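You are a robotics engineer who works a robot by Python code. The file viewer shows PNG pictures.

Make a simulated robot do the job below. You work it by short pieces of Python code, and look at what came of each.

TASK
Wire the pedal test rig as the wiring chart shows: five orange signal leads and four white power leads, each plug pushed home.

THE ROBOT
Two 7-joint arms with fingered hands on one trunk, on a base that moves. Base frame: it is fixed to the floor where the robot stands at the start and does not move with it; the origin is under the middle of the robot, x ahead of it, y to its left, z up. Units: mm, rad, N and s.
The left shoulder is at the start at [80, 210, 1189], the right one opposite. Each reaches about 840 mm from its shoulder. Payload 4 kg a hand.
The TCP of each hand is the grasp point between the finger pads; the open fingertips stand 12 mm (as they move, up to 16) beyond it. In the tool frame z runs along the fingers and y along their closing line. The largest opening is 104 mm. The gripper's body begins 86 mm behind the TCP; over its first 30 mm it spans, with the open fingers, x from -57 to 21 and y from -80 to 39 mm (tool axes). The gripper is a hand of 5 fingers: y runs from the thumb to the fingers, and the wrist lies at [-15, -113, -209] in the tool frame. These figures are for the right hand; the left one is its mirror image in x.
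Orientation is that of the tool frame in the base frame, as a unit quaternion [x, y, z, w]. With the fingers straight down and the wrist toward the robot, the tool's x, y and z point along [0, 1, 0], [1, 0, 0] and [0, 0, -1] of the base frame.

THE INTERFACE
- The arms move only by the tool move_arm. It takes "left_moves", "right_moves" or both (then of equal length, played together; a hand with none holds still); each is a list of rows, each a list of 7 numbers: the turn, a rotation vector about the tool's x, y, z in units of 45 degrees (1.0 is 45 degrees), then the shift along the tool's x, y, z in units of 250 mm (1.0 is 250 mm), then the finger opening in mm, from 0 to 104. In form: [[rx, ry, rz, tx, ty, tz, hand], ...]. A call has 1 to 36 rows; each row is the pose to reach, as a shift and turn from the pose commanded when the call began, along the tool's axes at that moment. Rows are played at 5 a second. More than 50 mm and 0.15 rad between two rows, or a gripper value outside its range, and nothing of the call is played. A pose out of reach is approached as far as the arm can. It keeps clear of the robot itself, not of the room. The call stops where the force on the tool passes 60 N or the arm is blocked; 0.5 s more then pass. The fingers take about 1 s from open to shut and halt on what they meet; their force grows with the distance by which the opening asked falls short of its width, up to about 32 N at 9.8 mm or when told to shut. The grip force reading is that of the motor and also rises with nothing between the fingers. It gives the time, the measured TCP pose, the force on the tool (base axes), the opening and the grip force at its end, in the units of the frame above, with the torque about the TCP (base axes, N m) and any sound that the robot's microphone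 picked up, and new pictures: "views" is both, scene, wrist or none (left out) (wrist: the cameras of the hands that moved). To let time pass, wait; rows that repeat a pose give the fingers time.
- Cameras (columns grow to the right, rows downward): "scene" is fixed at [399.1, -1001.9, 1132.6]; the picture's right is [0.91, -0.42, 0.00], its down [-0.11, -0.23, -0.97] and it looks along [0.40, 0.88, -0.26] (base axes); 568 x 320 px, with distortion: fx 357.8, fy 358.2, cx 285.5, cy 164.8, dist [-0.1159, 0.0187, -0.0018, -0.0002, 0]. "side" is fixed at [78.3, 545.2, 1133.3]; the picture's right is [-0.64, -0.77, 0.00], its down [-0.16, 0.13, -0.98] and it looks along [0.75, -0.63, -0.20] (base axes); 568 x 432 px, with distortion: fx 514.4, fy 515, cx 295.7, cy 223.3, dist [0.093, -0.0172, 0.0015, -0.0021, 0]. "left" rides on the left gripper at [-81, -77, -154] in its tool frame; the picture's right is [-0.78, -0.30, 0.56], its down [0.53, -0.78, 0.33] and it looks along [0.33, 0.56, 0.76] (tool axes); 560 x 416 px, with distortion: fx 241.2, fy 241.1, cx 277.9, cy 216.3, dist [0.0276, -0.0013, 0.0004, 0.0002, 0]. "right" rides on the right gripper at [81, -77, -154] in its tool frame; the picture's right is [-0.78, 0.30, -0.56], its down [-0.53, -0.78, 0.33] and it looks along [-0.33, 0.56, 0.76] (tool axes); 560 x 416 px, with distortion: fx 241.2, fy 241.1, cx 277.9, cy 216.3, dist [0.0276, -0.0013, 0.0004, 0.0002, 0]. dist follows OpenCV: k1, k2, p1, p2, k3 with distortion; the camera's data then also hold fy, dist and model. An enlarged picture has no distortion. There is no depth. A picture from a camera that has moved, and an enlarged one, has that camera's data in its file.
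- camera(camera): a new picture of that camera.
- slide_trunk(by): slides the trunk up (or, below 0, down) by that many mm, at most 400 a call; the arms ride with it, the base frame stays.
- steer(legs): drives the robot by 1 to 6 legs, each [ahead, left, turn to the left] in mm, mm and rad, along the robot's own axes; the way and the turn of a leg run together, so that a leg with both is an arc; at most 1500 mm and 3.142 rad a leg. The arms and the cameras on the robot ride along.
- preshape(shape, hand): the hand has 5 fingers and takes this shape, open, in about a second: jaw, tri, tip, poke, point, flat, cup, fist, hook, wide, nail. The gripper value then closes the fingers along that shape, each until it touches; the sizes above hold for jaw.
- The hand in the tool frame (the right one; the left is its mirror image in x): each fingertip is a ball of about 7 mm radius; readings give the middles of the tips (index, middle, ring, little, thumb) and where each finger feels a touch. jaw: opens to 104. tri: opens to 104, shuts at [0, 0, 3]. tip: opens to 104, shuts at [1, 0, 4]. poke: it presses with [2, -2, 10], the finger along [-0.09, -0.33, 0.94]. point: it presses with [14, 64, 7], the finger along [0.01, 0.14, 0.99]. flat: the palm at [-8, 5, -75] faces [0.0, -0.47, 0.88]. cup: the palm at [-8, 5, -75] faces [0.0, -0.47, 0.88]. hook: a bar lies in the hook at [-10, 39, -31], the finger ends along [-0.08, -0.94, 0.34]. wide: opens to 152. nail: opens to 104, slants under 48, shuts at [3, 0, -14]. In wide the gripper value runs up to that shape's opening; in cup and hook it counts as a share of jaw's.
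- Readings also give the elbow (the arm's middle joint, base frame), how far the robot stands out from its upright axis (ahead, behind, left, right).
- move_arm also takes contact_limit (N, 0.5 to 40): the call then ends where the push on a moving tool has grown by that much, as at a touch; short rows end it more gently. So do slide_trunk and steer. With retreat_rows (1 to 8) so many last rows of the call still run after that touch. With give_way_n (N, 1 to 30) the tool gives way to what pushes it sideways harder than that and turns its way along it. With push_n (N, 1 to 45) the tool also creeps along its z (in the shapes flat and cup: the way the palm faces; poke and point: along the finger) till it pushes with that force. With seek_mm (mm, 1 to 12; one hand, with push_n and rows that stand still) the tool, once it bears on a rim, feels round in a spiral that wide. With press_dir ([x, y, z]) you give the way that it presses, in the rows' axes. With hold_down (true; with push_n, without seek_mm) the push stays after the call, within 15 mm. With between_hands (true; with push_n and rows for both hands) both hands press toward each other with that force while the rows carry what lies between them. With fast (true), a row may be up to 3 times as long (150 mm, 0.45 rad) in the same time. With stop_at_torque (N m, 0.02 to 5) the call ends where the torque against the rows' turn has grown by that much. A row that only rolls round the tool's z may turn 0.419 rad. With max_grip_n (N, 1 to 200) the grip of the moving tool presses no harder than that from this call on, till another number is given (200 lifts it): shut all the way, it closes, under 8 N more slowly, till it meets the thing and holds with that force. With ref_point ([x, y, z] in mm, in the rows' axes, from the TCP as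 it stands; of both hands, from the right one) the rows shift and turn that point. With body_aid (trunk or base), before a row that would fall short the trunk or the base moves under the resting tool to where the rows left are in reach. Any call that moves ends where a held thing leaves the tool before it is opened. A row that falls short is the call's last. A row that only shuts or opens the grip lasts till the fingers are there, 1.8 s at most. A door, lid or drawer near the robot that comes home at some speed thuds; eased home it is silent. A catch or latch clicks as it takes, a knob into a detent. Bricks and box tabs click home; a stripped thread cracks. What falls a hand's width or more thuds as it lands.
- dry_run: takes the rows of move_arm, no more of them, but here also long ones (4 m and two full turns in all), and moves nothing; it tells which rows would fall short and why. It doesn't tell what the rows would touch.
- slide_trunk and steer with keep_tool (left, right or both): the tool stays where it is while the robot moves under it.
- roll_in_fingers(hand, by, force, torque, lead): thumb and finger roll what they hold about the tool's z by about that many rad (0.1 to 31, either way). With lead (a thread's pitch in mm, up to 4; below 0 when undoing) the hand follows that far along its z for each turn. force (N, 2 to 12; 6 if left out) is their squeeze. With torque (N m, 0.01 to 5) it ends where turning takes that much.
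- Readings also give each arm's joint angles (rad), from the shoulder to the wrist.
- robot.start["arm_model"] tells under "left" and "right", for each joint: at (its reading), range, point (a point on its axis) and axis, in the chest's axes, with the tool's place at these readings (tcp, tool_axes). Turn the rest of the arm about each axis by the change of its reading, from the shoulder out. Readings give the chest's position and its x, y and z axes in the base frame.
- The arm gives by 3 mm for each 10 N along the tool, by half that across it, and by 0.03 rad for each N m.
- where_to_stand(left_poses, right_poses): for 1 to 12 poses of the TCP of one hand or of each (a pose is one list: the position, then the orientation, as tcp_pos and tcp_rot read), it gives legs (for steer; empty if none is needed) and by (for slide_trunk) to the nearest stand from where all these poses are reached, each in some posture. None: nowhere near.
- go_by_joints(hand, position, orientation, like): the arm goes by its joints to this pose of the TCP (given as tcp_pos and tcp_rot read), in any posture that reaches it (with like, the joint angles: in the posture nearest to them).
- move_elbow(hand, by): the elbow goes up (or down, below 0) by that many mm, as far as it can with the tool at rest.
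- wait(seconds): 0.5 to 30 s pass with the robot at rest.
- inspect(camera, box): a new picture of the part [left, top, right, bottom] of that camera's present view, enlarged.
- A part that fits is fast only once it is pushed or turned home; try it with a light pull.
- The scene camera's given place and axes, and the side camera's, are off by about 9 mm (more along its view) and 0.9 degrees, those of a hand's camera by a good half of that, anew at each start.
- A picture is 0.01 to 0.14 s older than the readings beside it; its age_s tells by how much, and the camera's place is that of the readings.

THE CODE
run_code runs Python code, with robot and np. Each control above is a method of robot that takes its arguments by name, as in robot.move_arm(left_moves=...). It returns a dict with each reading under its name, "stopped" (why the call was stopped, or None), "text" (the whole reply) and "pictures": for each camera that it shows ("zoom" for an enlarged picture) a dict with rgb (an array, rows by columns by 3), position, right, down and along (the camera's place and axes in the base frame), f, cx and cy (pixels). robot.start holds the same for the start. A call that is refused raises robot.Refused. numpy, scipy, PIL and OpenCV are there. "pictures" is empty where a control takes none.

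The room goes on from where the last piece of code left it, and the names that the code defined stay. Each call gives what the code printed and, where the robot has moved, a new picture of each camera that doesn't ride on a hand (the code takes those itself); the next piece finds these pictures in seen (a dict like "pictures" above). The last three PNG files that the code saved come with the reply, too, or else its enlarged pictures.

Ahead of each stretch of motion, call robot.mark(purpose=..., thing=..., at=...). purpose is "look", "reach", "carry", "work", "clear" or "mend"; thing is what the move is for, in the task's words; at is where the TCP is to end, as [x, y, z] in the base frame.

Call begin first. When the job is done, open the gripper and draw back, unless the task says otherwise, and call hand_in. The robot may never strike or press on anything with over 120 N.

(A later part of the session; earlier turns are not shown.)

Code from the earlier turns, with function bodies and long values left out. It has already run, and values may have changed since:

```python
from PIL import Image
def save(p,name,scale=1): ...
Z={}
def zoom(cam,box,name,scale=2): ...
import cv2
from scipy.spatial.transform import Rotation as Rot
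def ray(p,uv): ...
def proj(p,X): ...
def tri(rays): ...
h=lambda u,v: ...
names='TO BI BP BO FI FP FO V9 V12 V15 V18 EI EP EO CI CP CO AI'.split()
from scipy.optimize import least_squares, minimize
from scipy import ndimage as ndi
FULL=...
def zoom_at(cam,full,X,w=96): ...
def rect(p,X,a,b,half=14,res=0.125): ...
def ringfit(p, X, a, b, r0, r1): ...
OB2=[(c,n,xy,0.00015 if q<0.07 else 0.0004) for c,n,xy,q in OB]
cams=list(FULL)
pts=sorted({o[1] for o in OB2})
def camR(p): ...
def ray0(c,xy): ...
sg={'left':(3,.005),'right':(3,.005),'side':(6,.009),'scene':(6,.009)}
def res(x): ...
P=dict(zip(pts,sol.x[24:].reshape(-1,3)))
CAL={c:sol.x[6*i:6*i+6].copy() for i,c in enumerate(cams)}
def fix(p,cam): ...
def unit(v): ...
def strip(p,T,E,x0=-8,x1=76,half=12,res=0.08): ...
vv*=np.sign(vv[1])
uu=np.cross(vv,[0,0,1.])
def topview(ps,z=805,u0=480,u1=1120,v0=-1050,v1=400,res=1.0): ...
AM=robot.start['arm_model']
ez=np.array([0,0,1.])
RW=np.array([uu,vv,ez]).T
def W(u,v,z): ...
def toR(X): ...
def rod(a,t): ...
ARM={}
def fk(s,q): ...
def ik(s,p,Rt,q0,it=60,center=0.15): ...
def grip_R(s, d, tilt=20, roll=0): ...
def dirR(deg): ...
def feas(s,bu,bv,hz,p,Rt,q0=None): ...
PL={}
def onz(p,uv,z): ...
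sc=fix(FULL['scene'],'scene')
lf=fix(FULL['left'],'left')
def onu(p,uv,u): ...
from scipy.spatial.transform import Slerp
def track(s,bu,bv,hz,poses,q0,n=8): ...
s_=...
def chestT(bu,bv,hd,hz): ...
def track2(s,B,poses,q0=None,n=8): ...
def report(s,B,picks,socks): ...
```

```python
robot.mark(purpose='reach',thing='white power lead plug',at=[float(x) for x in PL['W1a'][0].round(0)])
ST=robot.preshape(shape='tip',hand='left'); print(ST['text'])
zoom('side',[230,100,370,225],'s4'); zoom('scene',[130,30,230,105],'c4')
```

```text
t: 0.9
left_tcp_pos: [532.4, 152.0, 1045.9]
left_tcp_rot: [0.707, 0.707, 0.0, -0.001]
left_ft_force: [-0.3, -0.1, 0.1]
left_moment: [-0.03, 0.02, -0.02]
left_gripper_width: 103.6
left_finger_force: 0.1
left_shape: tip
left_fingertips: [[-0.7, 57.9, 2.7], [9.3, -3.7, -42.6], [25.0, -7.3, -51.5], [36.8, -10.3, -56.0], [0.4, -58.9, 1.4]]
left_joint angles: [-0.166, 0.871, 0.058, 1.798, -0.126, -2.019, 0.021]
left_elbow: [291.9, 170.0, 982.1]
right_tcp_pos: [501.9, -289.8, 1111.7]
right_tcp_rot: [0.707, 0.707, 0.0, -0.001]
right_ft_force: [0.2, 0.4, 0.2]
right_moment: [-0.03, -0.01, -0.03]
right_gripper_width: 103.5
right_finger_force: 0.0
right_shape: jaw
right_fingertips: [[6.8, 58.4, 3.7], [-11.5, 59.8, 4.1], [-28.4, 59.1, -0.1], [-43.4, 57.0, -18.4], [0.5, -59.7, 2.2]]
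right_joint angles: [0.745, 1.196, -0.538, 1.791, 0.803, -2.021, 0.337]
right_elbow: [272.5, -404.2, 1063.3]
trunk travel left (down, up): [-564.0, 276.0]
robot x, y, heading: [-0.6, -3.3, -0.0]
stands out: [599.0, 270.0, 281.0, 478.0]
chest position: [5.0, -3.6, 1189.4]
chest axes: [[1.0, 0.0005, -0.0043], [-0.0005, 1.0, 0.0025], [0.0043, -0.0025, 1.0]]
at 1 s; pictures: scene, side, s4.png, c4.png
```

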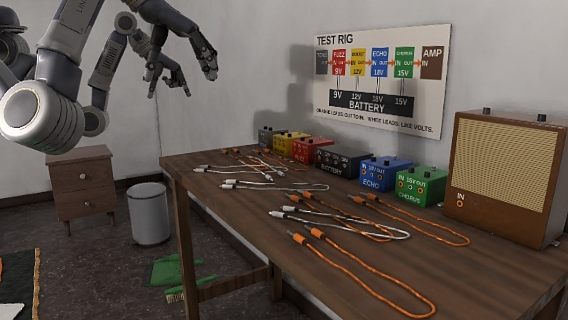

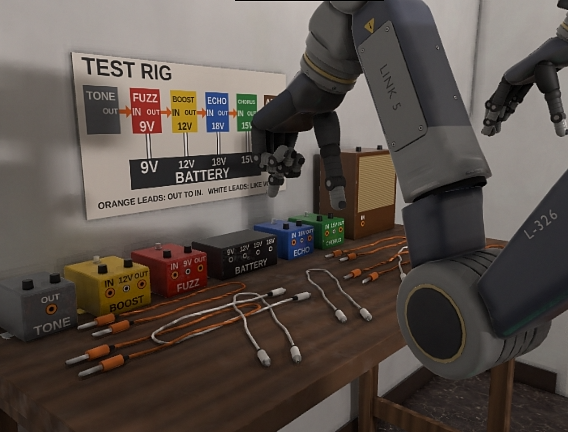

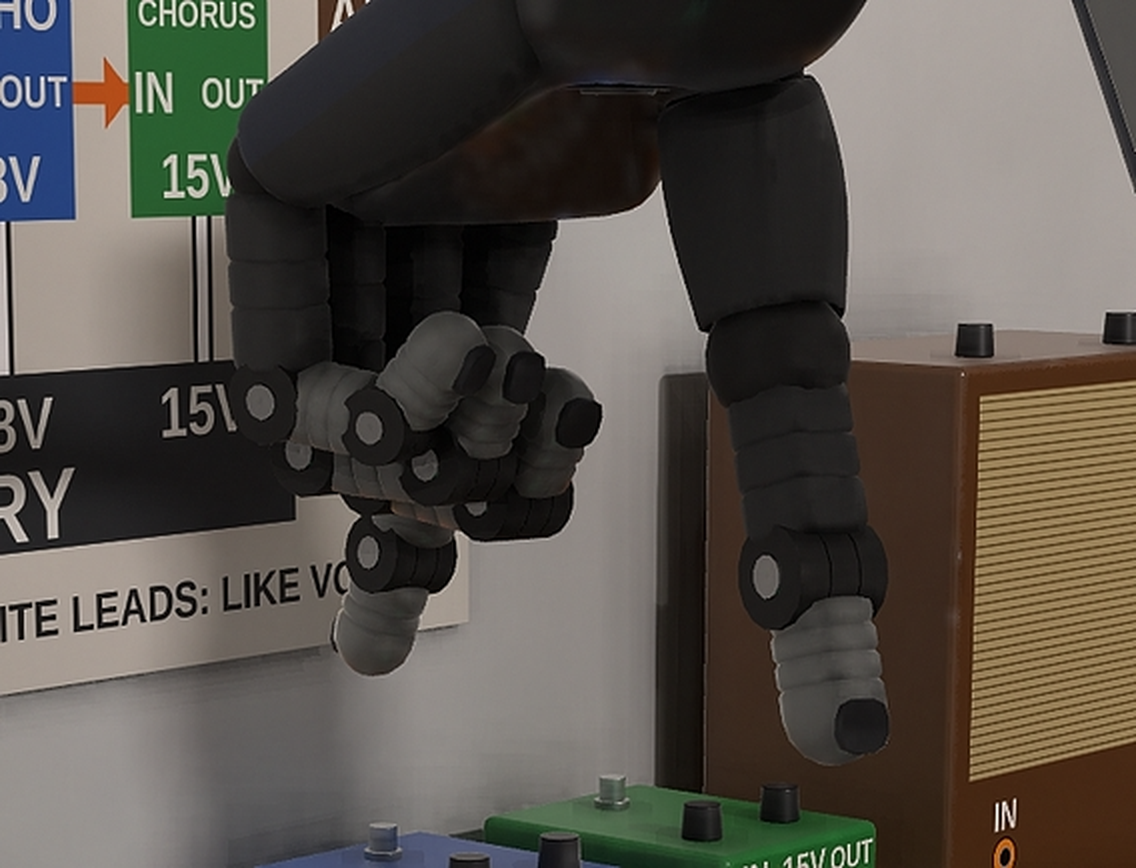

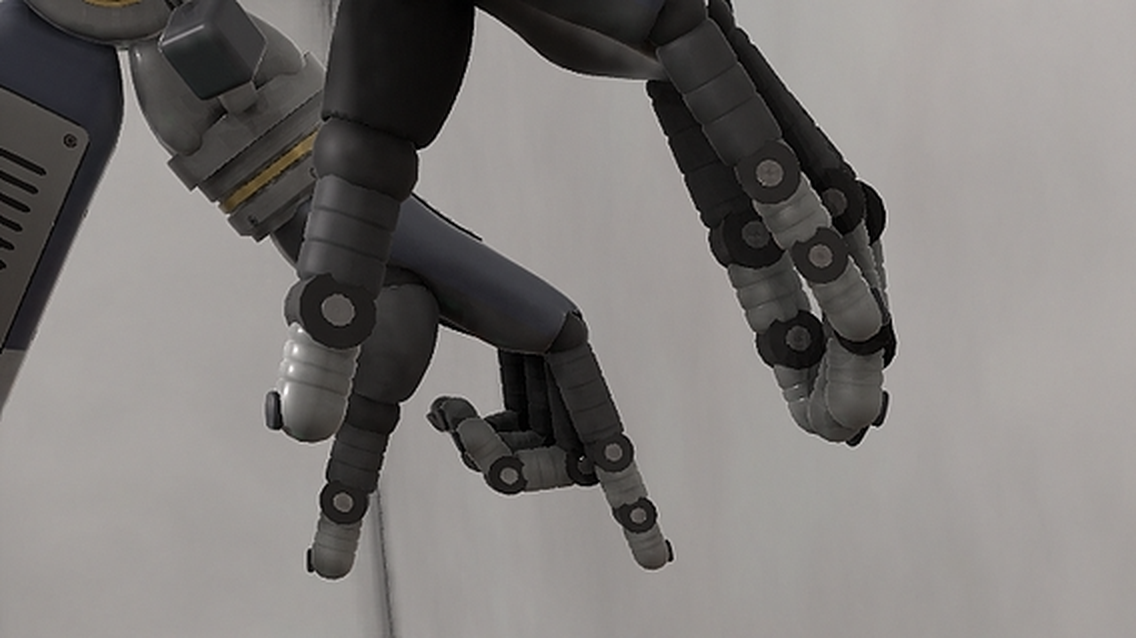

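```python
def upd(r):
    global ST; ST=r; return r
def basepose():
    x,y,t=ST['robot x, y, heading']; ca=np.array(ST['chest axes']); t=np.arctan2(ca[0][1],ca[0][0]); return x,y,t
def drive(bu,bv,hd,**kw):
    x,y,t=basepose(); T=W(bu,bv,0); th=np.arctan2(uu[1],uu[0])+np.radians(hd)-t
    d=rod(ez,-t)@np.array([T[0]-x,T[1]-y,0]); k=1 if abs(th)<1e-6 else (th/2)/np.sin(th/2)
    d=rod(ez,-th/2)@d*k
    r=upd(robot.steer(legs=[[float(d[0]),float(d[1]),float(th)]],**kw)); x,y,t=basepose()
    print('drive',r['stopped'],toR([x,y,0]),np.degrees(t-np.arctan2(uu[1],uu[0])).round(1)); return r
upd(robot.slide_trunk(by=110)); print(ST['stopped'])
drive(280,-200,-30); print(ST['text'])
L=robot.camera(camera='left')['pictures']; save(L['left'],'l.png',2)
```

```text
None
drive None [ 284.72 -196.61    0.  ] -30.6
t: 6.0
left_tcp_pos: [859.3, -205.3, 1157.2]
left_tcp_rot: [0.827, 0.563, 0.0, -0.002]
left_ft_force: [0.3, 0.2, -0.8]
left_moment: [0.01, -0.02, 0.04]
left_gripper_width: 104.1
left_finger_force: 0.0
left_shape: tip
left_fingertips: [[-0.1, 57.7, 2.4], [9.3, -3.9, -47.5], [24.9, -6.9, -56.1], [36.3, -8.2, -62.9], [-0.2, -60.1, 2.2]]
left_joint angles: [-0.168, 0.874, 0.056, 1.792, -0.126, -2.018, 0.024]
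left_elbow: [641.8, -98.6, 1093.2]
right_tcp_pos: [667.5, -604.3, 1223.7]
right_tcp_rot: [0.827, 0.562, 0.001, -0.002]
right_ft_force: [-0.3, 0.4, 0.2]
right_moment: [0.01, -0.03, -0.01]
right_gripper_width: 103.5
right_finger_force: 0.0
right_shape: jaw
right_fingertips: [[6.8, 58.4, 3.7], [-11.5, 59.8, 4.1], [-28.4, 59.1, -0.1], [-43.4, 57.0, -18.4], [0.5, -59.7, 2.2]]
right_joint angles: [0.747, 1.194, -0.539, 1.785, 0.803, -2.016, 0.332]
right_elbow: [415.0, -626.2, 1176.0]
trunk travel left (down, up): [-675.0, 165.0]
robot x, y, heading: [311.8, -150.0, -0.377]
stands out: [599.0, 270.0, 283.0, 476.0]
chest position: [309.8, -153.2, 1299.3]
chest axes: [[0.9295, -0.3689, -0.0031], [0.3689, 0.9295, 0.0009], [0.0025, -0.002, 1.0]]
at 6 s; pictures: scene, side, l.png
```

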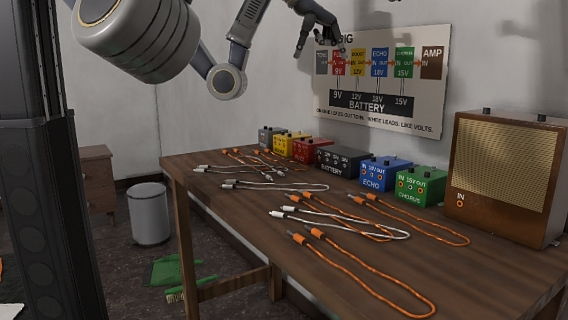

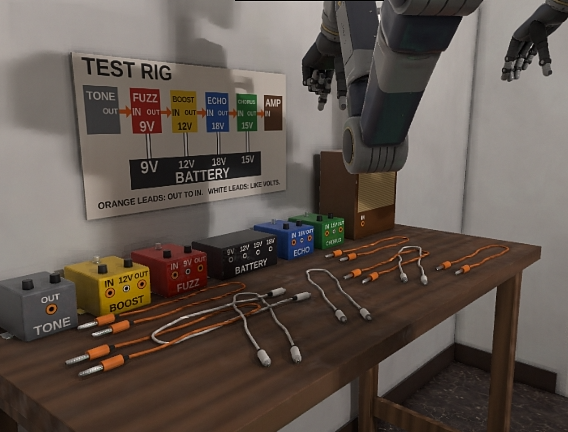

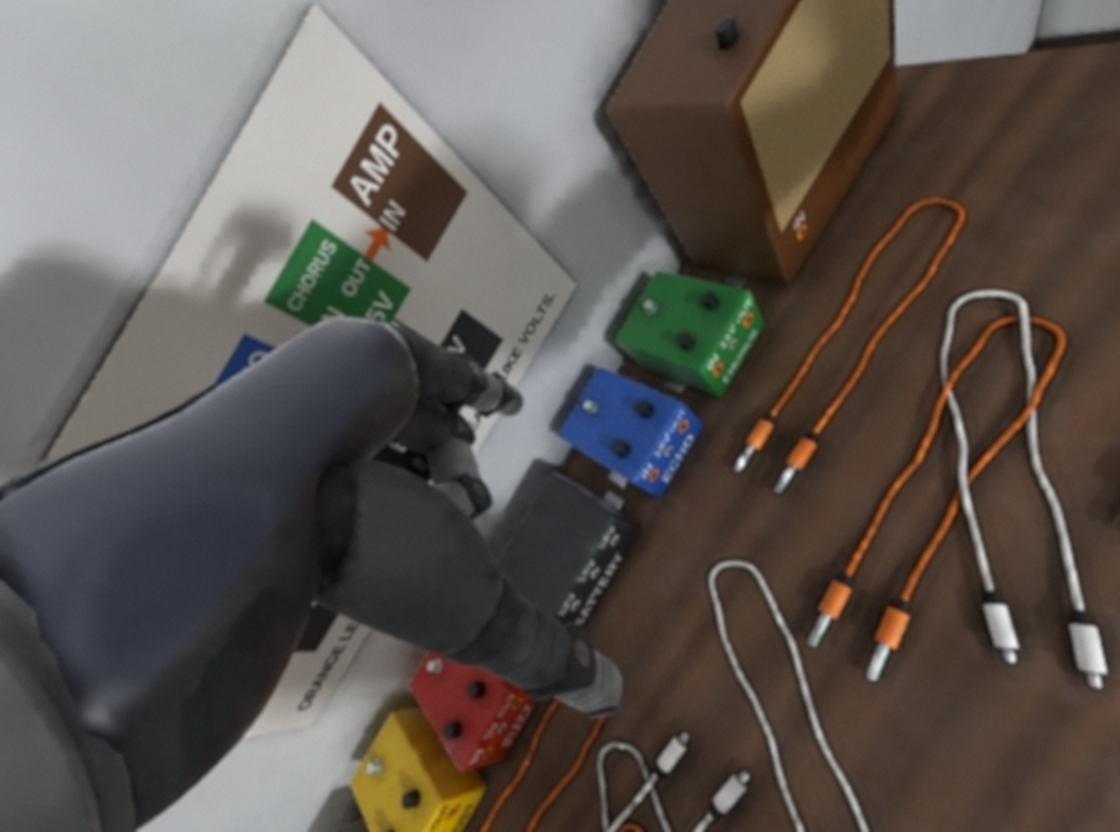

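```python
DIM={'O':(7.0,3.175,44.0),'W':(6.0,2.75,23.5)}
def outline(p,c,d,kind):
    rb,rs,st=DIM[kind]; o=p['position']; w=o-c; wp=w-(w@d)*d; D=np.linalg.norm(wp); e1=wp/D; e2=np.cross(d,e1)
    Q=[];T=[];Wt=[];I=[]
    def side(r,ss,wt):
        ca=r/D; sa=np.sqrt(1-ca*ca)
        for sg_ in (1,-1):
            for s in ss: Q.append(c+s*d+r*(ca*e1+sg_*sa*e2)); T.append(d); Wt.append(wt); I.append(c+s*d)
    side(rb,np.linspace(-12.5,12.5,14),1.0); side(rs,np.arange(19 if kind=='O' else 18,st-2,1.8),0.5)
    def arc(s,r,sgn,angs,wt):
        near=((o-(c+s*d))@d)*sgn<0   # the end face is turned away: its near rim is the outline
        for a_ in np.radians(angs):
            for sg_ in (1,-1):
                k=1 if near else -1
                Q.append(c+s*d+r*(k*np.cos(a_)*e1+sg_*np.sin(a_)*e2)); T.append(-k*np.sin(a_)*e1*sg_+np.cos(a_)*e2); Wt.append(wt); I.append(c+(s-8*sgn)*d)
        return near
    for sgn in (1,-1):
        near=((o-(c+14*sgn*d))@d)*sgn<0
        arc(14*sgn,rb-.15,sgn,[6,18,30,42,54] if near else [44,50,56,62],0.8)
    arc(st,rs-1.2,1,[10,35],0.5)
    return np.array(Q),np.array(T),np.array(Wt),np.array(I)
def tool(s,r=None):
    r=r or ST; return np.array(r[s+'_tcp_pos'],float),Rot.from_quat(r[s+'_tcp_rot']).as_matrix()
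def tips(s,r=None):
    r=r or ST; p,Rt=tool(s,r); return p+np.array([t[:3] for t in r[s+'_fingertips']],float)@Rt.T
def blockers(s):
    p,Rt=tool(s); t=tips(s); B=[]
    sx=1 if s=='right' else -1
    for k,base,r in ((0,[10*sx,30,-60],8.0),(4,[3*sx,-40,-70],9.0)):
        b=p+Rt@np.array(base,float)
        for f in np.linspace(0,1,14): B.append(np.r_[t[k]+(b-t[k])*f,r+3*f-(0.8 if f==0 else 0)])
    return np.array(B)
def visible(p,Q,B):
    H,Wd=p['rgb'].shape[:2]; uv=proj(p,Q); ok=(uv[:,0]>3)&(uv[:,0]<Wd-4)&(uv[:,1]>3)&(uv[:,1]<H-4)
    if B is not None:
        v=Q-p['position']; l=np.linalg.norm(v,axis=1); v=v/l[:,None]; w=B[:,:3]-p['position']; t=v@w.T
        dd=np.sqrt(np.maximum((w*w).sum(1)[None]-t*t,0)); ok&=~((dd<B[:,3][None])&(t<l[:,None]+1)).any(1)
    return ok
def fitplug(views,c,d,kind,B=None,prior=None,wins=(3,2,1.2,.8,.6),show=None):
    c=np.array(c,float); d=unit(d); c0,d0=c.copy(),d.copy()
    ims=[ndi.gaussian_filter(np.sqrt(p['rgb'].astype(float)+8),(0.8,0.8,0)) for p in views]
    for win in wins:
        M=[]
        for p,im in zip(views,ims):
            Q,T,Wt,I=outline(p,c,d,kind); ok=visible(p,Q,B); uv=proj(p,Q); t=proj(p,Q+.1*T)-uv; t/=np.linalg.norm(t,axis=1)[:,None]+1e-9; n=np.stack([-t[:,1],t[:,0]],1)
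            k=p['f']/((c-p['position'])@p['along']); g=np.linspace(-win*k-1,win*k+1,61); acc=0
            for off in (-.3*k,0,.3*k):
                G=uv[:,None]+n[:,None]*g[None,:,None]+t[:,None]*off
                acc=acc+np.stack([ndi.map_coordinates(im[...,j],[G[...,1],G[...,0]],order=3 if k<4 else 1,mode='nearest',prefilter=False) for j in range(3)],-1)/3
            gr=np.linalg.norm(np.gradient(acc,g,axis=1),axis=2); gr=ndi.gaussian_filter1d(gr,max(.5,.1*k/(g[1]-g[0])),axis=1)
            j=(gr*np.exp(-.5*(g/(1.2*win*k+1))**2)).argmax(1); jj=np.clip(j,1,59); ar=np.arange(len(j))
            for _ in range(6): jj=np.clip(jj+(gr[ar,jj+1]>gr[ar,jj])*1-(gr[ar,jj-1]>gr[ar,jj])*1,1,59)
            y0,y1,y2=gr[ar,jj-1],gr[ar,jj],gr[ar,jj+1]; ok&=(y1>=y0)&(y1>=y2)
            off=g[jj]+np.clip(.5*(y0-y2)/(y0-2*y1+y2-1e-9),-.5,.5)*(g[1]-g[0])
            M.append((uv+n*off[:,None],n,Wt*ok*np.clip(y1/0.6,0,1),k))
        a1=unit(np.cross(d,ez)); a2=np.cross(d,a1)
        def rs_(x):
            cc=c+x[:3]; dd=unit(d+(x[3]*a1+x[4]*a2)/30); r=[]
            for p,(E,n,w,k) in zip(views,M): r.append(((proj(p,outline(p,cc,dd,kind)[0])-E)*n).sum(1)*w/np.hypot(.1*k,.35)/max(1,win))
            r.append((cc-c0)/4); r.append((dd-d0)/.15)
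            if prior: r.append(np.repeat(np.atleast_1d(prior(cc,dd))/3,9))
            return np.concatenate(r)
        s_=least_squares(rs_,np.zeros(5),loss='cauchy',f_scale=1.5,max_nfev=15); x=s_.x; c=c+x[:3]; d=unit(d+(x[3]*a1+x[4]*a2)/30)
    tl=[]
    for p,(E,n,w,k) in zip(views,M):
        Q=outline(p,c,d,kind)[0]; uv=proj(p,Q); m=proj(p,c+d*(10 if kind=='O' else 0)); sc_=(show or 300)/(k*(84 if kind=='O' else 64)); sz=show or 300
        A=np.array([[sc_,0,sz/2-sc_*m[0]],[0,sc_,sz/2-sc_*m[1]]]); im=cv2.warpAffine(p['rgb'],A,(sz,sz),flags=cv2.INTER_CUBIC)
        im=(255*(im/255.)**.75).astype(np.uint8)
        for q_,w_ in zip(uv@A[:,:2].T+A[:,2],w): cv2.circle(im,(int(q_[0]*16),int(q_[1]*16)),18,(0,255,0) if w_>.2 else (0,120,255),-1,cv2.LINE_AA,4)
        tl.append(im)
    return c,d,tl
def montage(tl,name='t.png',n=4):
    tl=list(tl)
    while len(tl)%n and len(tl)>n: tl.append(np.zeros_like(tl[0]))
    Image.fromarray(np.vstack([np.hstack(tl[i:i+n]) for i in range(0,len(tl),n)])).save(name)
def full(cam): 
    return FULL[cam] if cam in ('side','scene') else robot.camera(camera=cam)['pictures'][cam]
def shot(cam,X,w=None,f=None):
    f=f or full(cam); ff=fix(f,cam); k=f['f']/((X-ff['position'])@ff['along'])
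    return zoom_at(cam,ff,X,w or max(96,int(k*100)))
def inview(cam,f,X,m=12):
    ff=fix(f,cam); uv=proj(ff,X); H,Wd=f['rgb'].shape[:2]; return (X-ff['position'])@ff['along']>50 and m<uv[0]<Wd-m and m<uv[1]<H-m
def flat(kind): return lambda c,d: np.array([(c[2]-ZT-DIM[kind][0])/1.0,d[2]/.03])
ZT=803.4
tl=[]; F2={c:full(c) for c in FULL}; save(F2['right'],'r.png',1.5); NEW=[]
for cam,ns in (('left',['O3a','O3b','O4a','O4b','W4a','W4b','W1a','W1b']),('side',['O3b','O4b','W4a','W1a','W1b','O5a','O2b','W2b'])):
    for n in ns:
        z=shot(cam,PL[n][0],f=F2[cam]); c,d,t=fitplug([fix(z,cam)],*PL[n],n[0],prior=flat(n[0]),wins=(5,4,3,2,1.2,.8,.6)); tl+=t; print(cam,n,c-PL[n][0],d-PL[n][1])
montage(tl)
```

```text
left O3a [3.28 2.78 1.05] [-0.03 -0.    0.05]
left O3b [3.22 2.53 0.9 ] [-0.05 -0.01  0.07]
Traceback (most recent call last):
  File "code15", line 88, in <module>
    z=shot(cam,PL[n][0],f=F2[cam]); c,d,t=fitplug([fix(z,cam)],*PL[n],n[0],prior=flat(n[0]),wins=(5,4,3,2,1.2,.8,.6)); tl+=t; print(cam,n,c-PL[n][0],d-PL[n][1])
                                          ~~~~~~~^^^^^^^^^^^^^^^^^^^^^^^^^^^^^^^^^^^^^^^^^^^^^^^^^^^^^^^^^^^^^^^^^^^^
  File "code15", line 63, in fitplug
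    s_=least_squares(rs_,np.zeros(5),loss='cauchy',f_scale=1.5,max_nfev=15); x=s_.x; c=c+x[:3]; d=unit(d+(x[3]*a1+x[4]*a2)/30)
  File "code15", line 59, in rs_
    for p,(E,n,w,k) in zip(views,M): r.append(((proj(p,outline(p,cc,dd,kind)[0])-E)*n).sum(1)*w/np.hypot(.1*k,.35)/max(1,win))
                                                ~~~~~~~~~~~~~~~~~~~~~~~~~~~~~~~~^~
ValueError: operands could not be broadcast together with shapes (76,2) (78,2)
at 6 s; pictures: r.png
```

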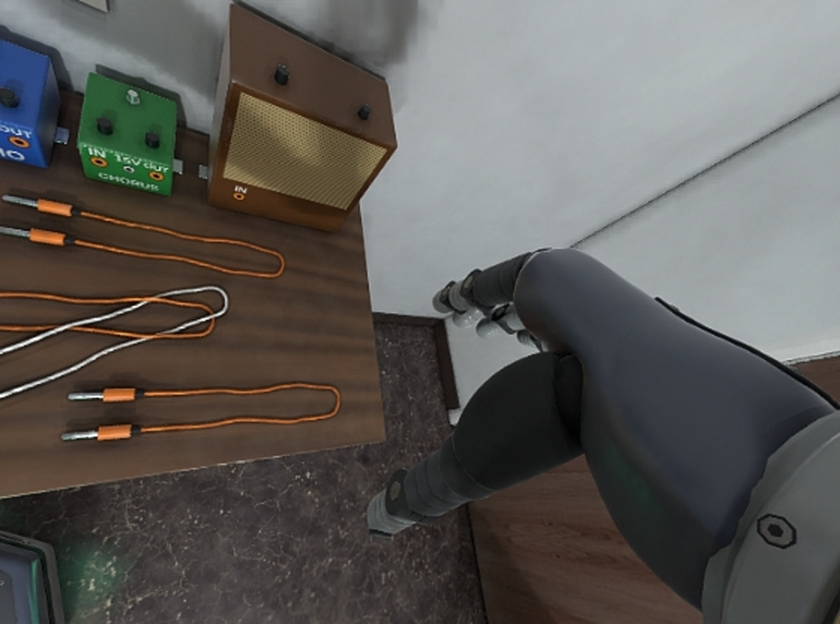

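```python
def outline(p,c,d,kind,ref=None):
    rb,rs,st=DIM[kind]; o=p['position']; w=o-c; wp=w-(w@d)*d; D=np.linalg.norm(wp); e1=wp/D; e2=np.cross(d,e1)
    cr,dr=ref or (c,d); S=[];A1=[];A2=[];T=[];Wt=[]
    for r,ss,wt in ((rb,np.linspace(-12.5,12.5,14),1.0),(rs,np.arange(19 if kind=='O' else 18,st-2,1.8),0.5)):
        ca=r/D; sa=np.sqrt(1-ca*ca)
        for g in (1,-1):
            for s in ss: S.append(s);A1.append(r*ca);A2.append(g*r*sa);T.append((1,0,0));Wt.append(wt)
    for s,r,sgn,wt in ((14,rb-.15,1,.8),(-14,rb-.15,-1,.8),(st,rs-1.2,1,.5)):
        near=((o-cr)@dr-s)*sgn<0; k=1 if near else -1
        for a_ in np.radians([10,35] if s>15 else [6,18,30,42,54] if near else [42,47,52,57,62]):
            for g in (1,-1): S.append(s);A1.append(r*k*np.cos(a_));A2.append(r*g*np.sin(a_));T.append((0,-k*g*np.sin(a_),np.cos(a_)));Wt.append(wt)
    Bm=np.array([d,e1,e2]); return c+np.array([S,A1,A2]).T@Bm,np.array(T)@Bm,np.array(Wt),None
def fitplug(views,c,d,kind,B=None,prior=None,wins=(3,2,1.2,.8,.6),show=300):
    c=np.array(c,float); d=unit(d); c0,d0=c.copy(),d.copy()
    ims=[ndi.gaussian_filter(np.sqrt(p['rgb'].astype(float)+8),(0.8,0.8,0)) for p in views]
    for win in wins:
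        M=[]
        for p,im in zip(views,ims):
            Q,T,Wt,_=outline(p,c,d,kind); ok=visible(p,Q,B); uv=proj(p,Q); t=proj(p,Q+.1*T)-uv; t/=np.linalg.norm(t,axis=1)[:,None]+1e-9; n=np.stack([-t[:,1],t[:,0]],1)
            k=p['f']/((c-p['position'])@p['along']); g=np.linspace(-win*k-1,win*k+1,61); acc=0
            for off in (-.3*k,0,.3*k):
                G=uv[:,None]+n[:,None]*g[None,:,None]+t[:,None]*off
                acc=acc+np.stack([ndi.map_coordinates(im[...,j],[G[...,1],G[...,0]],order=3,mode='nearest',prefilter=False) for j in range(3)],-1)/3
            gr=np.linalg.norm(np.gradient(acc,g,axis=1),axis=2); gr=ndi.gaussian_filter1d(gr,max(.5,.1*k/(g[1]-g[0])),axis=1)
            j=(gr*np.exp(-.5*(g/(1.2*win*k+1))**2)).argmax(1); jj=np.clip(j,1,59); ar=np.arange(len(j))
            for _ in range(6): jj=np.clip(jj+(gr[ar,jj+1]>gr[ar,jj])*1-(gr[ar,jj-1]>gr[ar,jj])*1,1,59)
            y0,y1,y2=gr[ar,jj-1],gr[ar,jj],gr[ar,jj+1]; ok&=(y1>=y0)&(y1>=y2)
            off=g[jj]+np.clip(.5*(y0-y2)/(y0-2*y1+y2-1e-9),-.5,.5)*(g[1]-g[0])
            M.append((uv+n*off[:,None],n,Wt*ok*np.clip(y1/0.5,0,1),k))
        a1=unit(np.cross(d,ez)); a2=np.cross(d,a1)
        def rs_(x):
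            cc=c+x[:3]; dd=unit(d+(x[3]*a1+x[4]*a2)/30); r=[]
            for p,(E,n,w,k) in zip(views,M):
                e=((proj(p,outline(p,cc,dd,kind,(c,d))[0])-E)*n).sum(1)/np.hypot(.1*k,.35)/max(1,win); r.append(w*np.sign(e)*1.5*np.sqrt(np.log1p((e/1.5)**2)))
            r.append((cc-c0)/5); r.append((dd-d0)/.15)
            if prior: r.append(np.atleast_1d(prior(cc,dd)))
            return np.concatenate(r)
        x=least_squares(rs_,np.zeros(5),max_nfev=15).x; c=c+x[:3]; d=unit(d+(x[3]*a1+x[4]*a2)/30)
    tl=[]
    for p,(E,n,w,k) in zip(views,M):
        uv=proj(p,outline(p,c,d,kind)[0]); m=proj(p,c+d*(10 if kind=='O' else 0)); sz=show; sc_=sz/(k*(84 if kind=='O' else 64))
        A=np.array([[sc_,0,sz/2-sc_*m[0]],[0,sc_,sz/2-sc_*m[1]]]); im=cv2.warpAffine(p['rgb'],A,(sz,sz),flags=cv2.INTER_CUBIC)
        im=(255*(im/255.)**.75).astype(np.uint8)
        for q_,w_ in zip(uv@A[:,:2].T+A[:,2],w): cv2.circle(im,(int(q_[0]*16),int(q_[1]*16)),14,(0,255,0) if w_>.2 else (0,120,255),-1,cv2.LINE_AA,4)
        tl.append(im)
    return c,d,tl
# global store of sightings: (camera, nominal place, nominal axes, point, xy, sigma, view id)
GO=[(c,FULL[c]['position'],camR(FULL[c]),n,xy,s,0) for c,n,xy,s in OB2]
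def sight(cam,z,name,X,sig,vid):
    q=fix(z,cam); dd=X-q['position']; GO.append((cam,z['position'],camR(z),name,np.array([dd@q['right'],dd@q['down']])/(dd@q['along']),sig,vid))
def flat(kind,s=1.): return lambda c,d: np.array([(c[2]-ZT-DIM[kind][0])/(.7*s),d[2]/(.012*s)])
tl=[]
def plugsight(cam,z,n,vid):
    c,d,t=fitplug([fix(z,cam)],*PL[n],n[0],prior=flat(n[0]),wins=(5,4,3,2,1.2,.8,.6),show=200); tl.extend(t); sight(cam,z,n+'c',c,0.2/np.linalg.norm(c-z['position'])+.15/z['f'],vid); print(cam,n,c-PL[n][0],d-PL[n][1])
for cam,ns in (('left',['O3a','O3b','O4a','O4b','W4a','W4b','W1a','W1b']),('right',['O3a','O3b','O5a','O5b']),('side',['O3a','O3b','O4a','O4b','W1a','W1b','O5a','O5b']),('scene',['O3a','O3b','O4a','O4b','W4a','W4b','O5a','O5b'])):
    for n in ns: plugsight(cam,shot(cam,PL[n][0],f=F2[cam]),n,1)
for cam,k,ns in (('right','r4',['O3a','O3b','O4a','O4b','W4a','W4b','O5a','O5b']),('right','r3',['W1a','W1b']),('left','l2',['W1a','W1b'])):
    for n in ns: plugsight(cam,Z[k],n,0)
montage(tl,n=7)
```

```text
left O3a [3.43 2.71 0.77] [-0.03 -0.    0.03]
left O3b [3.27 2.5  0.73] [-0.04 -0.    0.05]
left O4a [2.52 2.81 1.25] [-0.03 -0.01  0.02]
left O4b [2.04 2.37 0.91] [-0.02 -0.01  0.  ]
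left W4a [1.59 2.41 1.52] [-0.   -0.    0.03]
left W4b [1.77 2.43 1.75] [-0.   -0.    0.02]
left W1a [2.04 1.14 1.26] [-0.03 -0.    0.03]
left W1b [1.73 1.09 1.39] [-0.03 -0.    0.06]
right O3a [ 3.71  3.5  -0.91] [-0.02 -0.    0.02]
right O3b [ 3.33  3.06 -0.79] [-0.04 -0.    0.05]
right O5a [ 2.53  2.33 -0.78] [-0.01 -0.    0.02]
right O5b [ 2.24  2.68 -0.62] [-0.02 -0.    0.02]
side O3a [ 0.17  2.   -0.21] [-0.04 -0.    0.02]
side O3b [-0.17  2.22 -0.38] [-0.05 -0.    0.04]
side O4a [ 0.21  1.72 -0.62] [-0.04 -0.01  0.03]
side O4b [-1.26  2.35 -0.06] [-0.02 -0.01  0.02]
side W1a [ 1.19 -1.18 -0.64] [-0.02 -0.    0.02]
side W1b [ 1.44 -1.86 -0.73] [-0.03 -0.    0.02]
side O5a [ 0.27  1.12 -0.77] [-0.02 -0.    0.03]
side O5b [-0.14  1.84 -0.69] [-0.02 -0.    0.03]
scene O3a [ 1.49  2.07 -0.67] [0.01 0.   0.  ]
scene O3b [ 1.22  1.35 -0.63] [-0.    0.    0.02]
scene O4a [ 1.04  1.59 -0.57] [-0.02 -0.    0.01]
scene O4b [ 0.3   0.5  -0.17] [-0.   -0.   -0.01]
scene W4a [ 0.57  1.76 -0.65] [ 0.02  0.02 -0.01]
scene W4b [ 0.32  1.1  -0.32] [0.03 0.02 0.01]
scene O5a [ 1.37  1.23 -0.49] [0.   0.   0.01]
scene O5b [ 1.38  1.86 -0.46] [-0. -0.  0.]
right O3a [ 0.89  1.39 -0.24] [-0.02 -0.    0.02]
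right O3b [ 1.13  0.97 -0.63] [-0.04 -0.    0.04]
right O4a [ 0.62  1.34 -0.51] [-0.03 -0.01  0.02]
right O4b [-0.06  1.05 -0.14] [-0.02 -0.    0.01]
right W4a [-0.71  1.07 -0.16] [-0.01 -0.01  0.01]
right W4b [-0.66  1.08 -0.2 ] [-0.   -0.    0.03]
right O5a [ 0.4   1.34 -0.36] [-0.01 -0.    0.02]
right O5b [ 0.25  1.71 -0.34] [-0.02 -0.    0.02]
right W1a [ 0.87 -0.4  -0.55] [-0.05 -0.    0.04]
right W1b [ 0.72 -0.32 -0.6 ] [-0.06 -0.    0.06]
left W1a [ 0.73 -0.65  0.08] [-0.06 -0.01  0.04]
left W1b [ 0.28 -0.44  0.29] [-0.06 -0.    0.06]
at 6 s; pictures: t.png
```

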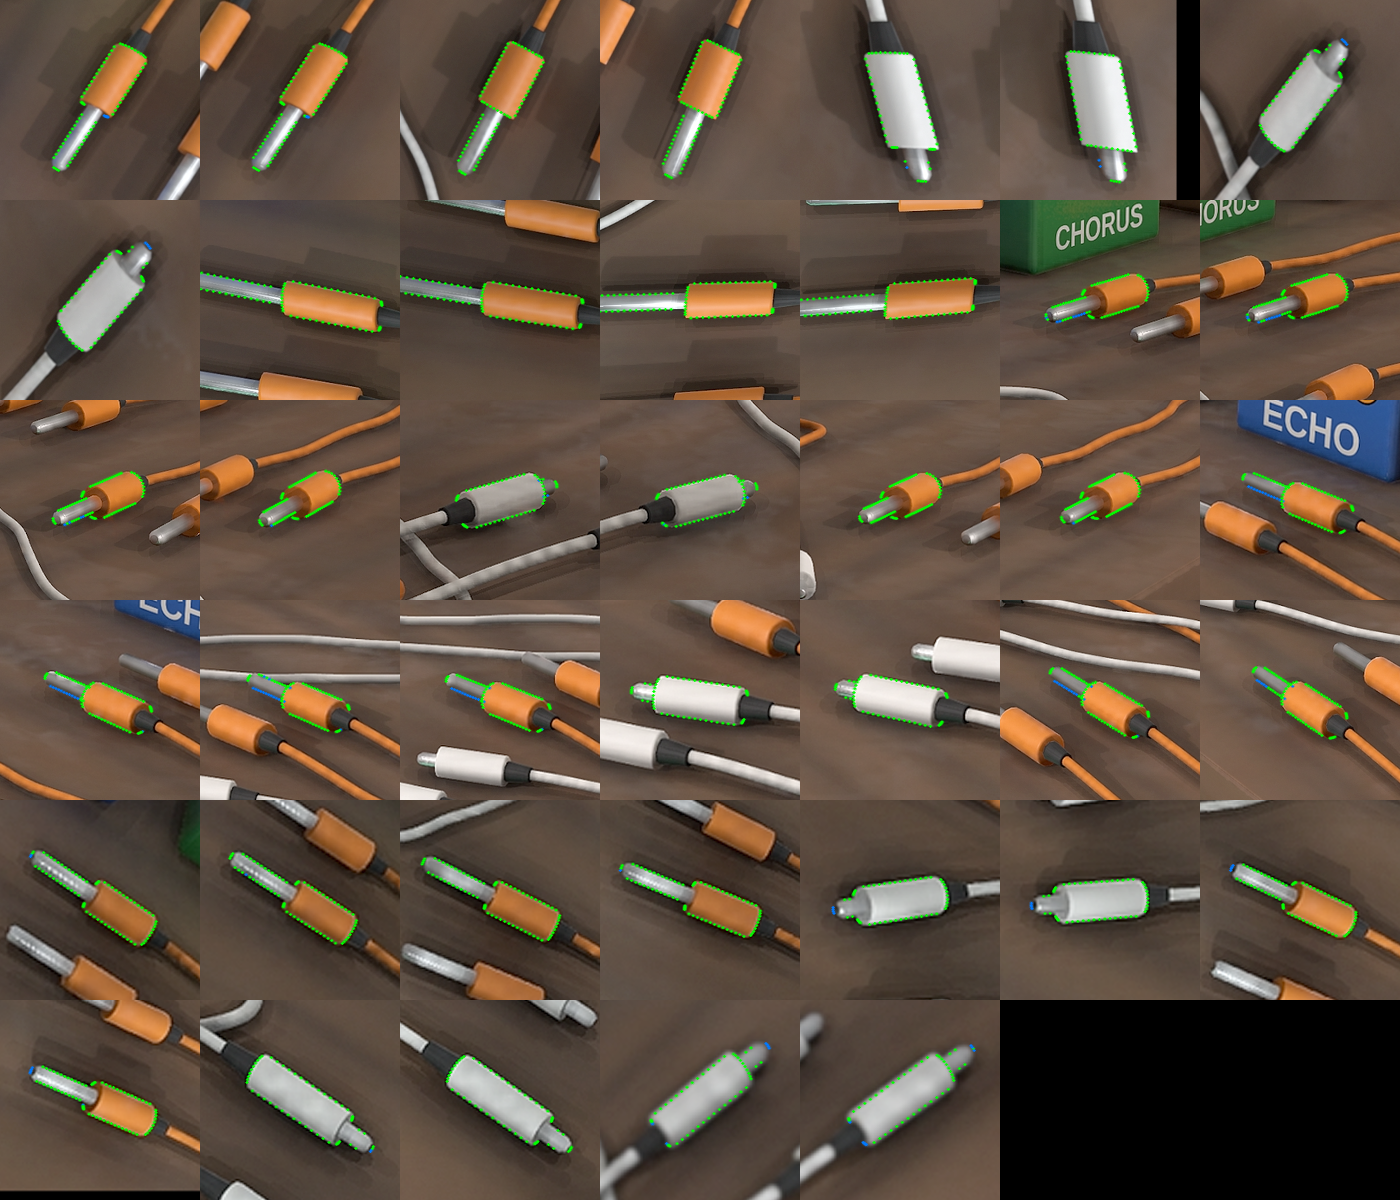

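```python
def socksight(cam,ns,vid,f=None,thr=.12):
    f=f or full(cam); out=[]
    for n in ns:
        if not inview(cam,f,P[n]): continue
        z=shot(cam,P[n],96,f); Xc,q=ringfit(fix(z,cam),P[n],vv,ez,4.5,9.5 if n[1] in 'IO' else 7.5)
        out.append(f'{n}:{toR(Xc-P[n])[1:]}/{q:.2f}')
        if q<thr: sight(cam,z,n,Xc,0.1/np.linalg.norm(Xc-z['position'])+.1/z['f'],vid)
    print(cam,' '.join(out))
socksight('left',['V15','V18','EI','EP','EO','CI','CP','CO','AI'],1); socksight('right',['EO','CI','CP','CO','AI'],1)
def solveBA(verbose=True):
    global CAL,ZT,uu,vv,RW
    ns=sorted({o[3] for o in GO}); ix={n:i for i,n in enumerate(ns)}; vs=sorted({(o[0],o[6]) for o in GO if o[0] in('left','right')}); iv={v:i for i,v in enumerate(vs)}
    ci=np.array([cams.index(o[0]) for o in GO]); pos=np.array([o[1] for o in GO]); Rn=np.array([o[2] for o in GO]); pi=np.array([ix[o[3]] for o in GO]); xy=np.array([o[4] for o in GO]); s=np.array([o[5] for o in GO]); vi=np.array([iv.get((o[0],o[6]),len(vs)) for o in GO])
    X0=np.array([P[n] if n in P else PL[n[:3]][0] for n in ns]); nv=len(vs); si=[ix[n] for n in names]; fi=[ix[n] for n in ns if n[-1]=='c' and n[:2]!='W1']; fr=np.array([DIM[n[0]][0] for n in ns if n[-1]=='c' and n[:2]!='W1'])
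    sgc=np.array([[sg[c][0]]*3+[sg[c][1]]*3 for c in cams]); sgv=np.array([.25]*3+[.0008]*3)
    def f(x):
        C=x[:24].reshape(4,6); V=np.vstack([x[24:24+6*nv].reshape(nv,6),np.zeros(6)]); X=x[24+6*nv:].reshape(-1,3); T=C[ci]+V[vi]
        d=np.einsum('nji,nj->ni',Rn,X[pi]-pos)-T[:,:3]; d=Rot.from_rotvec(-T[:,3:]).apply(d)
        zf=X[fi,2]-fr
        return np.concatenate([((d[:,:2]/d[:,2:]-xy)/s[:,None]).ravel(),(C/sgc).ravel(),(V[:-1]/sgv).ravel(),(X[si,2]-X[si,2].mean())/.05,(zf-zf.mean())/.15])
    so=least_squares(f,np.r_[np.concatenate([CAL[c] for c in cams]),np.zeros(6*nv),X0.ravel()],loss='soft_l1',x_scale='jac',max_nfev=60)
    CAL={c:so.x[6*i:6*i+6].copy() for i,c in enumerate(cams)}; X=so.x[24+6*nv:].reshape(-1,3); P.update(dict(zip(ns,X))); ZT=float((X[fi,2]-fr).mean())
    Sx=X[si]; vv=unit(np.r_[np.linalg.svd(Sx[:,:2]-Sx[:,:2].mean(0))[2][0],0]); vv*=np.sign(vv[1]); uu=np.cross(vv,ez); RW=np.array([uu,vv,ez]).T
    cov=np.linalg.inv(so.jac.T@so.jac); sd=np.sqrt(np.diag(cov))
    if verbose:
        print('cost',round(so.cost,1),len(so.fun),'ZT',round(ZT,2),'yaw',np.degrees(np.arctan2(uu[1],uu[0])).round(3))
        for i,c in enumerate(cams): print(c,CAL[c][:3],np.degrees(CAL[c][3:]),'sd',sd[6*i:6*i+3])
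        print('views',[(v,so.x[24+6*i:27+6*i].round(1),(so.x[27+6*i:30+6*i]*1e3).round(1)) for v,i in iv.items()][-4:])
        print('sockets u',toR(Sx)[:,0].mean().round(2),'z',Sx[:,2].mean().round(2),'v',toR(Sx)[:,1],'sd',sd[24+6*nv:].reshape(-1,3)[ix['V9']])
solveBA()
```

```text
left V15:[0.97 5.03]/0.04 V18:[1.16 5.35]/0.05 EI:[1.74 5.93]/0.05 EP:[-0.28  3.05]/0.97 EO:[2.19 6.17]/0.04 CI:[2.97 6.45]/0.05 CP:[-0.73 -6.75]/0.86 CO:[-1.06 -1.53]/0.98 AI:[-3.15 -5.84]/0.92
right EO:[1.01 3.74]/0.02 CI:[1.35 3.94]/0.02 CP:[1.23 4.14]/0.01 CO:[1.35 4.02]/0.02 AI:[1.72 4.45]/0.02
cost 39.4 480 ZT 802.04 yaw 9.116
left [1.45 0.83 5.71] [-0.3  -0.11 -0.08] sd [2.64 2.08 2.96]
right [-0.44 -3.93 -1.56] [ 0.18 -0.17  0.08] sd [1.96 2.46 2.47]
side [-3.54 -7.23  3.33] [-0.03  0.07 -0.17] sd [3.53 2.71 2.74]
scene [ 4.   -0.85 -4.5 ] [-0.71 -0.06 -0.04] sd [2.37 2.64 1.84]
views [(('left', 0), array([-0.1, -0. , -0. ]), array([-0.1, -1.5, -1. ])), (('left', 1), array([0.1, 0. , 0. ]), array([0. , 1.1, 0.9])), (('right', 0), array([ 0.1, -0. , -0.2]), array([ 1.3, -0.5, -0.2])), (('right', 1), array([-0.1, -0. ,  0.2]), array([-0.9,  0.4,  0.2]))]
sockets u 955.61 z 844.24 v [ 188.95   93.65   63.47   33.48  -36.95  -67.12  -97.16 -177.57 -217.78 -258.01 -298.08 -378.42 -408.53 -438.6  -509.11 -539.13 -569.19 -674.61] sd [3.49 2.84 2.94]
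at 6 s; pictures: 138_zoom.png, 139_zoom.png, 140_zoom.png
```

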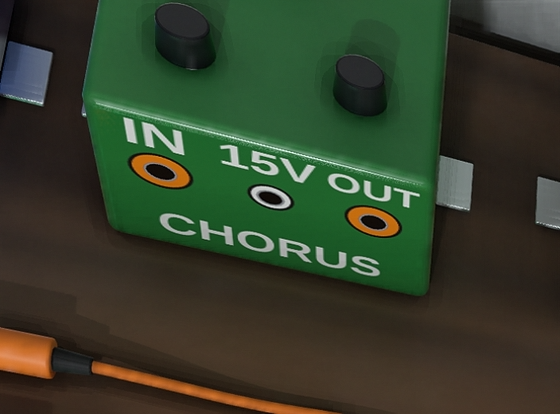

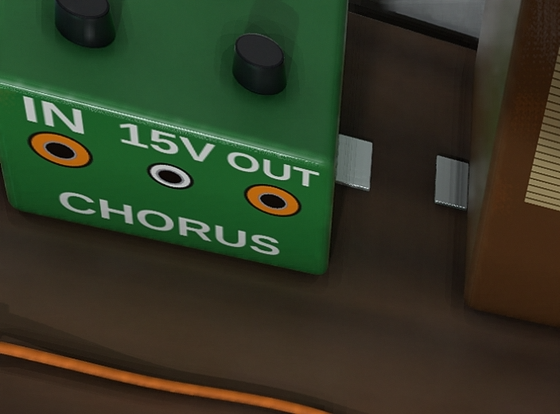

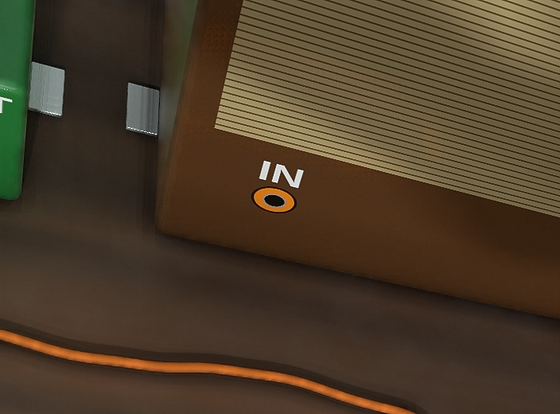

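```python
OPEN={'left':104.,'right':104.}
def path(p0,R0,g0,wps,vmax=42,wmax=.135,blend=18,ease=True):
    # wps: [(pos,R,opening)], -> flowing rows as absolute poses
    K=[(np.array(p0,float),R0,g0)]+[(np.array(p,float),R_,g) for p,R_,g in wps]; Ps=[];Qs=[];Gs=[]
    for (pa,Ra,ga),(pb,Rb,gb) in zip(K[:-1],K[1:]):
        rv=Rot.from_matrix(Rb@Ra.T).as_rotvec(); l=max(np.linalg.norm(pb-pa),np.linalg.norm(rv)/wmax*vmax,abs(gb-ga)*1.5,2)
        for t in np.linspace(0,1,int(l*2)+1)[:-1]: Ps.append(pa+(pb-pa)*t); Qs.append((Rot.from_rotvec(rv*t)*Rot.from_matrix(Ra)).as_quat()); Gs.append(ga+(gb-ga)*t)
    Ps.append(K[-1][0]); Qs.append(Rot.from_matrix(K[-1][1]).as_quat()); Gs.append(K[-1][2]); Qs=np.array(Qs)
    for i in range(1,len(Qs)):
        if Qs[i]@Qs[i-1]<0: Qs[i]*=-1
    A=np.c_[Ps,Qs,Gs]; n=len(A)
    if len(wps)>1 and blend:
        m=min(n-1,int(8*blend)); E=np.vstack([2*A[0]-A[m:0:-1],A,2*A[-1]-A[-2:-m-2:-1]]); A=ndi.gaussian_filter1d(E,min(2*blend,m/4),axis=0)[m:m+n]
    Rs=Rot.from_quat(A[:,3:7]); ds=np.maximum(np.maximum(np.linalg.norm(np.diff(A[:,:3],axis=0),axis=1)/vmax,(Rs[1:]*Rs[:-1].inv()).magnitude()/wmax),np.abs(np.diff(A[:,7]))/28)+1e-9
    s=np.r_[0,np.cumsum(ds)]; Ls=s[-1]; N=int(np.ceil(Ls+(1.5 if ease else 0))); N=max(N,2 if ease else 1)
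    v=np.minimum(1,np.minimum(np.arange(1,N+1),np.arange(N,0,-1))/2.4) if ease else np.ones(N)
    while Ls/v.sum()>1.0: N+=1; v=np.minimum(1,np.minimum(np.arange(1,N+1),np.arange(N,0,-1))/2.4) if ease else np.ones(N)
    si=np.cumsum(v)/v.sum()*Ls; B=np.stack([np.interp(si,s,A[:,j]) for j in range(8)],1)
    return [(b[:3],Rot.from_quat(b[3:7]).as_matrix(),float(np.clip(b[7],0,104))) for b in B]
def torows(p0,R0,poses): return [[float(x) for x in np.r_[Rot.from_matrix(R0.T@R_).as_rotvec()/(np.pi/4),R0.T@(p-p0)/250,g]] for p,R_,g in poses]
def brief(s):
    p,Rt=tool(s); r=ST; t=r[s+'_fingertips']
    print(f"[{r['t']}] {s} stop={r['stopped']} tcp(rig)={toR(p).round(1)} F={toR(r[s+'_ft_force']).round(1)} w={r[s+'_gripper_width']} gf={r[s+'_finger_force']} tips={t[0]},{t[4]} q={r[s+'_joint angles']} elb={toR(r[s+'_elbow']).round(0)}")
    known=('t:','left_','right_','trunk travel','robot x','stands out','chest')
    for l in r['text'].split('\n'):
        if l.strip() and (not l.startswith(known) or ('touch' in l and l.startswith(s))): print('   >',l)
def go(s,wps,hold=0,check=False,vmax=42,wmax=.135,blend=18,ease=True,start=None,**kw):
    p0,R0=start or tool(s); ps=path(p0,R0,OPEN[s],wps,vmax,wmax,blend,ease); ps+=ps[-1:]*hold; rows=torows(p0,R0,ps)
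    if check:
        r=robot.dry_run(**{s+'_moves':rows[:36]}); print(len(rows),'rows;',r['text']); return r
    while rows:
        r=upd(robot.move_arm(**{s+'_moves':rows[:36]},**kw))
        if r['stopped'] or len(rows)<=36: break
        p0,R0=ps[35][:2]; ps=ps[36:]; rows=torows(p0,R0,ps)
    OPEN[s]=wps[-1][2]; brief(s); return r
def mark(purpose,thing,at): robot.mark(purpose=purpose,thing=thing,at=[float(round(x)) for x in at])
def pinch0(s): return np.array([1. if s=='right' else -1.,0,4])
def locate(n,cs,s=None,fl=1.,wins=(5,4,3,2,1.2,.8,.6),guess=None):
    c,d=guess or PL[n]; zs=[]
    for cam in cs:
        f=full(cam)
        if inview(cam,f,c): zs.append((cam,shot(cam,c,f=f)))
    c2,d2,t=fitplug([fix(z,cam) for cam,z in zs],c,d,n[0],B=blockers(s) if s else None,prior=flat(n[0],fl),wins=wins)
    print(n,toR(c2),'yaw',np.degrees(np.arctan2(d2@vv,d2@uu)).round(1),'pitch',np.degrees(np.arcsin(d2[2])).round(1),'moved',toR(c2-c)); PL[n]=(c2,d2); return zs,t
zs,t=locate('W1a',['left','side','scene'],fl=4)
c,d=PL['W1a']; dh=unit([d[0],d[1],0]); Rg=grip_R('left',dh,20); pg=c-2*dh-Rg@pinch0('left')
go('left',[(pg+ez*40,Rg,30)],check=True)
mark('reach','white power lead plug',pg); go('left',[(pg+ez*40,Rg,30)])
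save(full('left'),'l.png',2); zoom('side',[220,210,350,320],'s4')
```

```text
W1a [ 814.15 -165.9   808.2 ] yaw -94.9 pitch -1.0 moved [ 4.58  1.   -1.47]
10 rows; every row is in reach
left fingertips at the last pose, as now bent (base frame): [[886.0, -26.0, 849.0], [823.0, -5.0, 892.0], [819.0, 13.0, 894.0], [817.0, 25.0, 897.0], [769.0, -34.0, 849.0]]
[9.0] left stop=None tcp(rig)=[ 810.9 -160.   852.3] F=[ 0.6 -0.5  0.3] w=28.6 gf=0.1 tips=[0.2, 21.9, 4.5],[0.6, -22.9, 3.0] q=[0.068, -0.11, 0.403, 1.74, 0.386, -0.99, 0.01] elb=[ 408.  -41. 1004.]
   > left joints allow a turn about the tool's z of: [3.316, -3.665]
at 9 s; pictures: scene, side, l.png, s4.png
```

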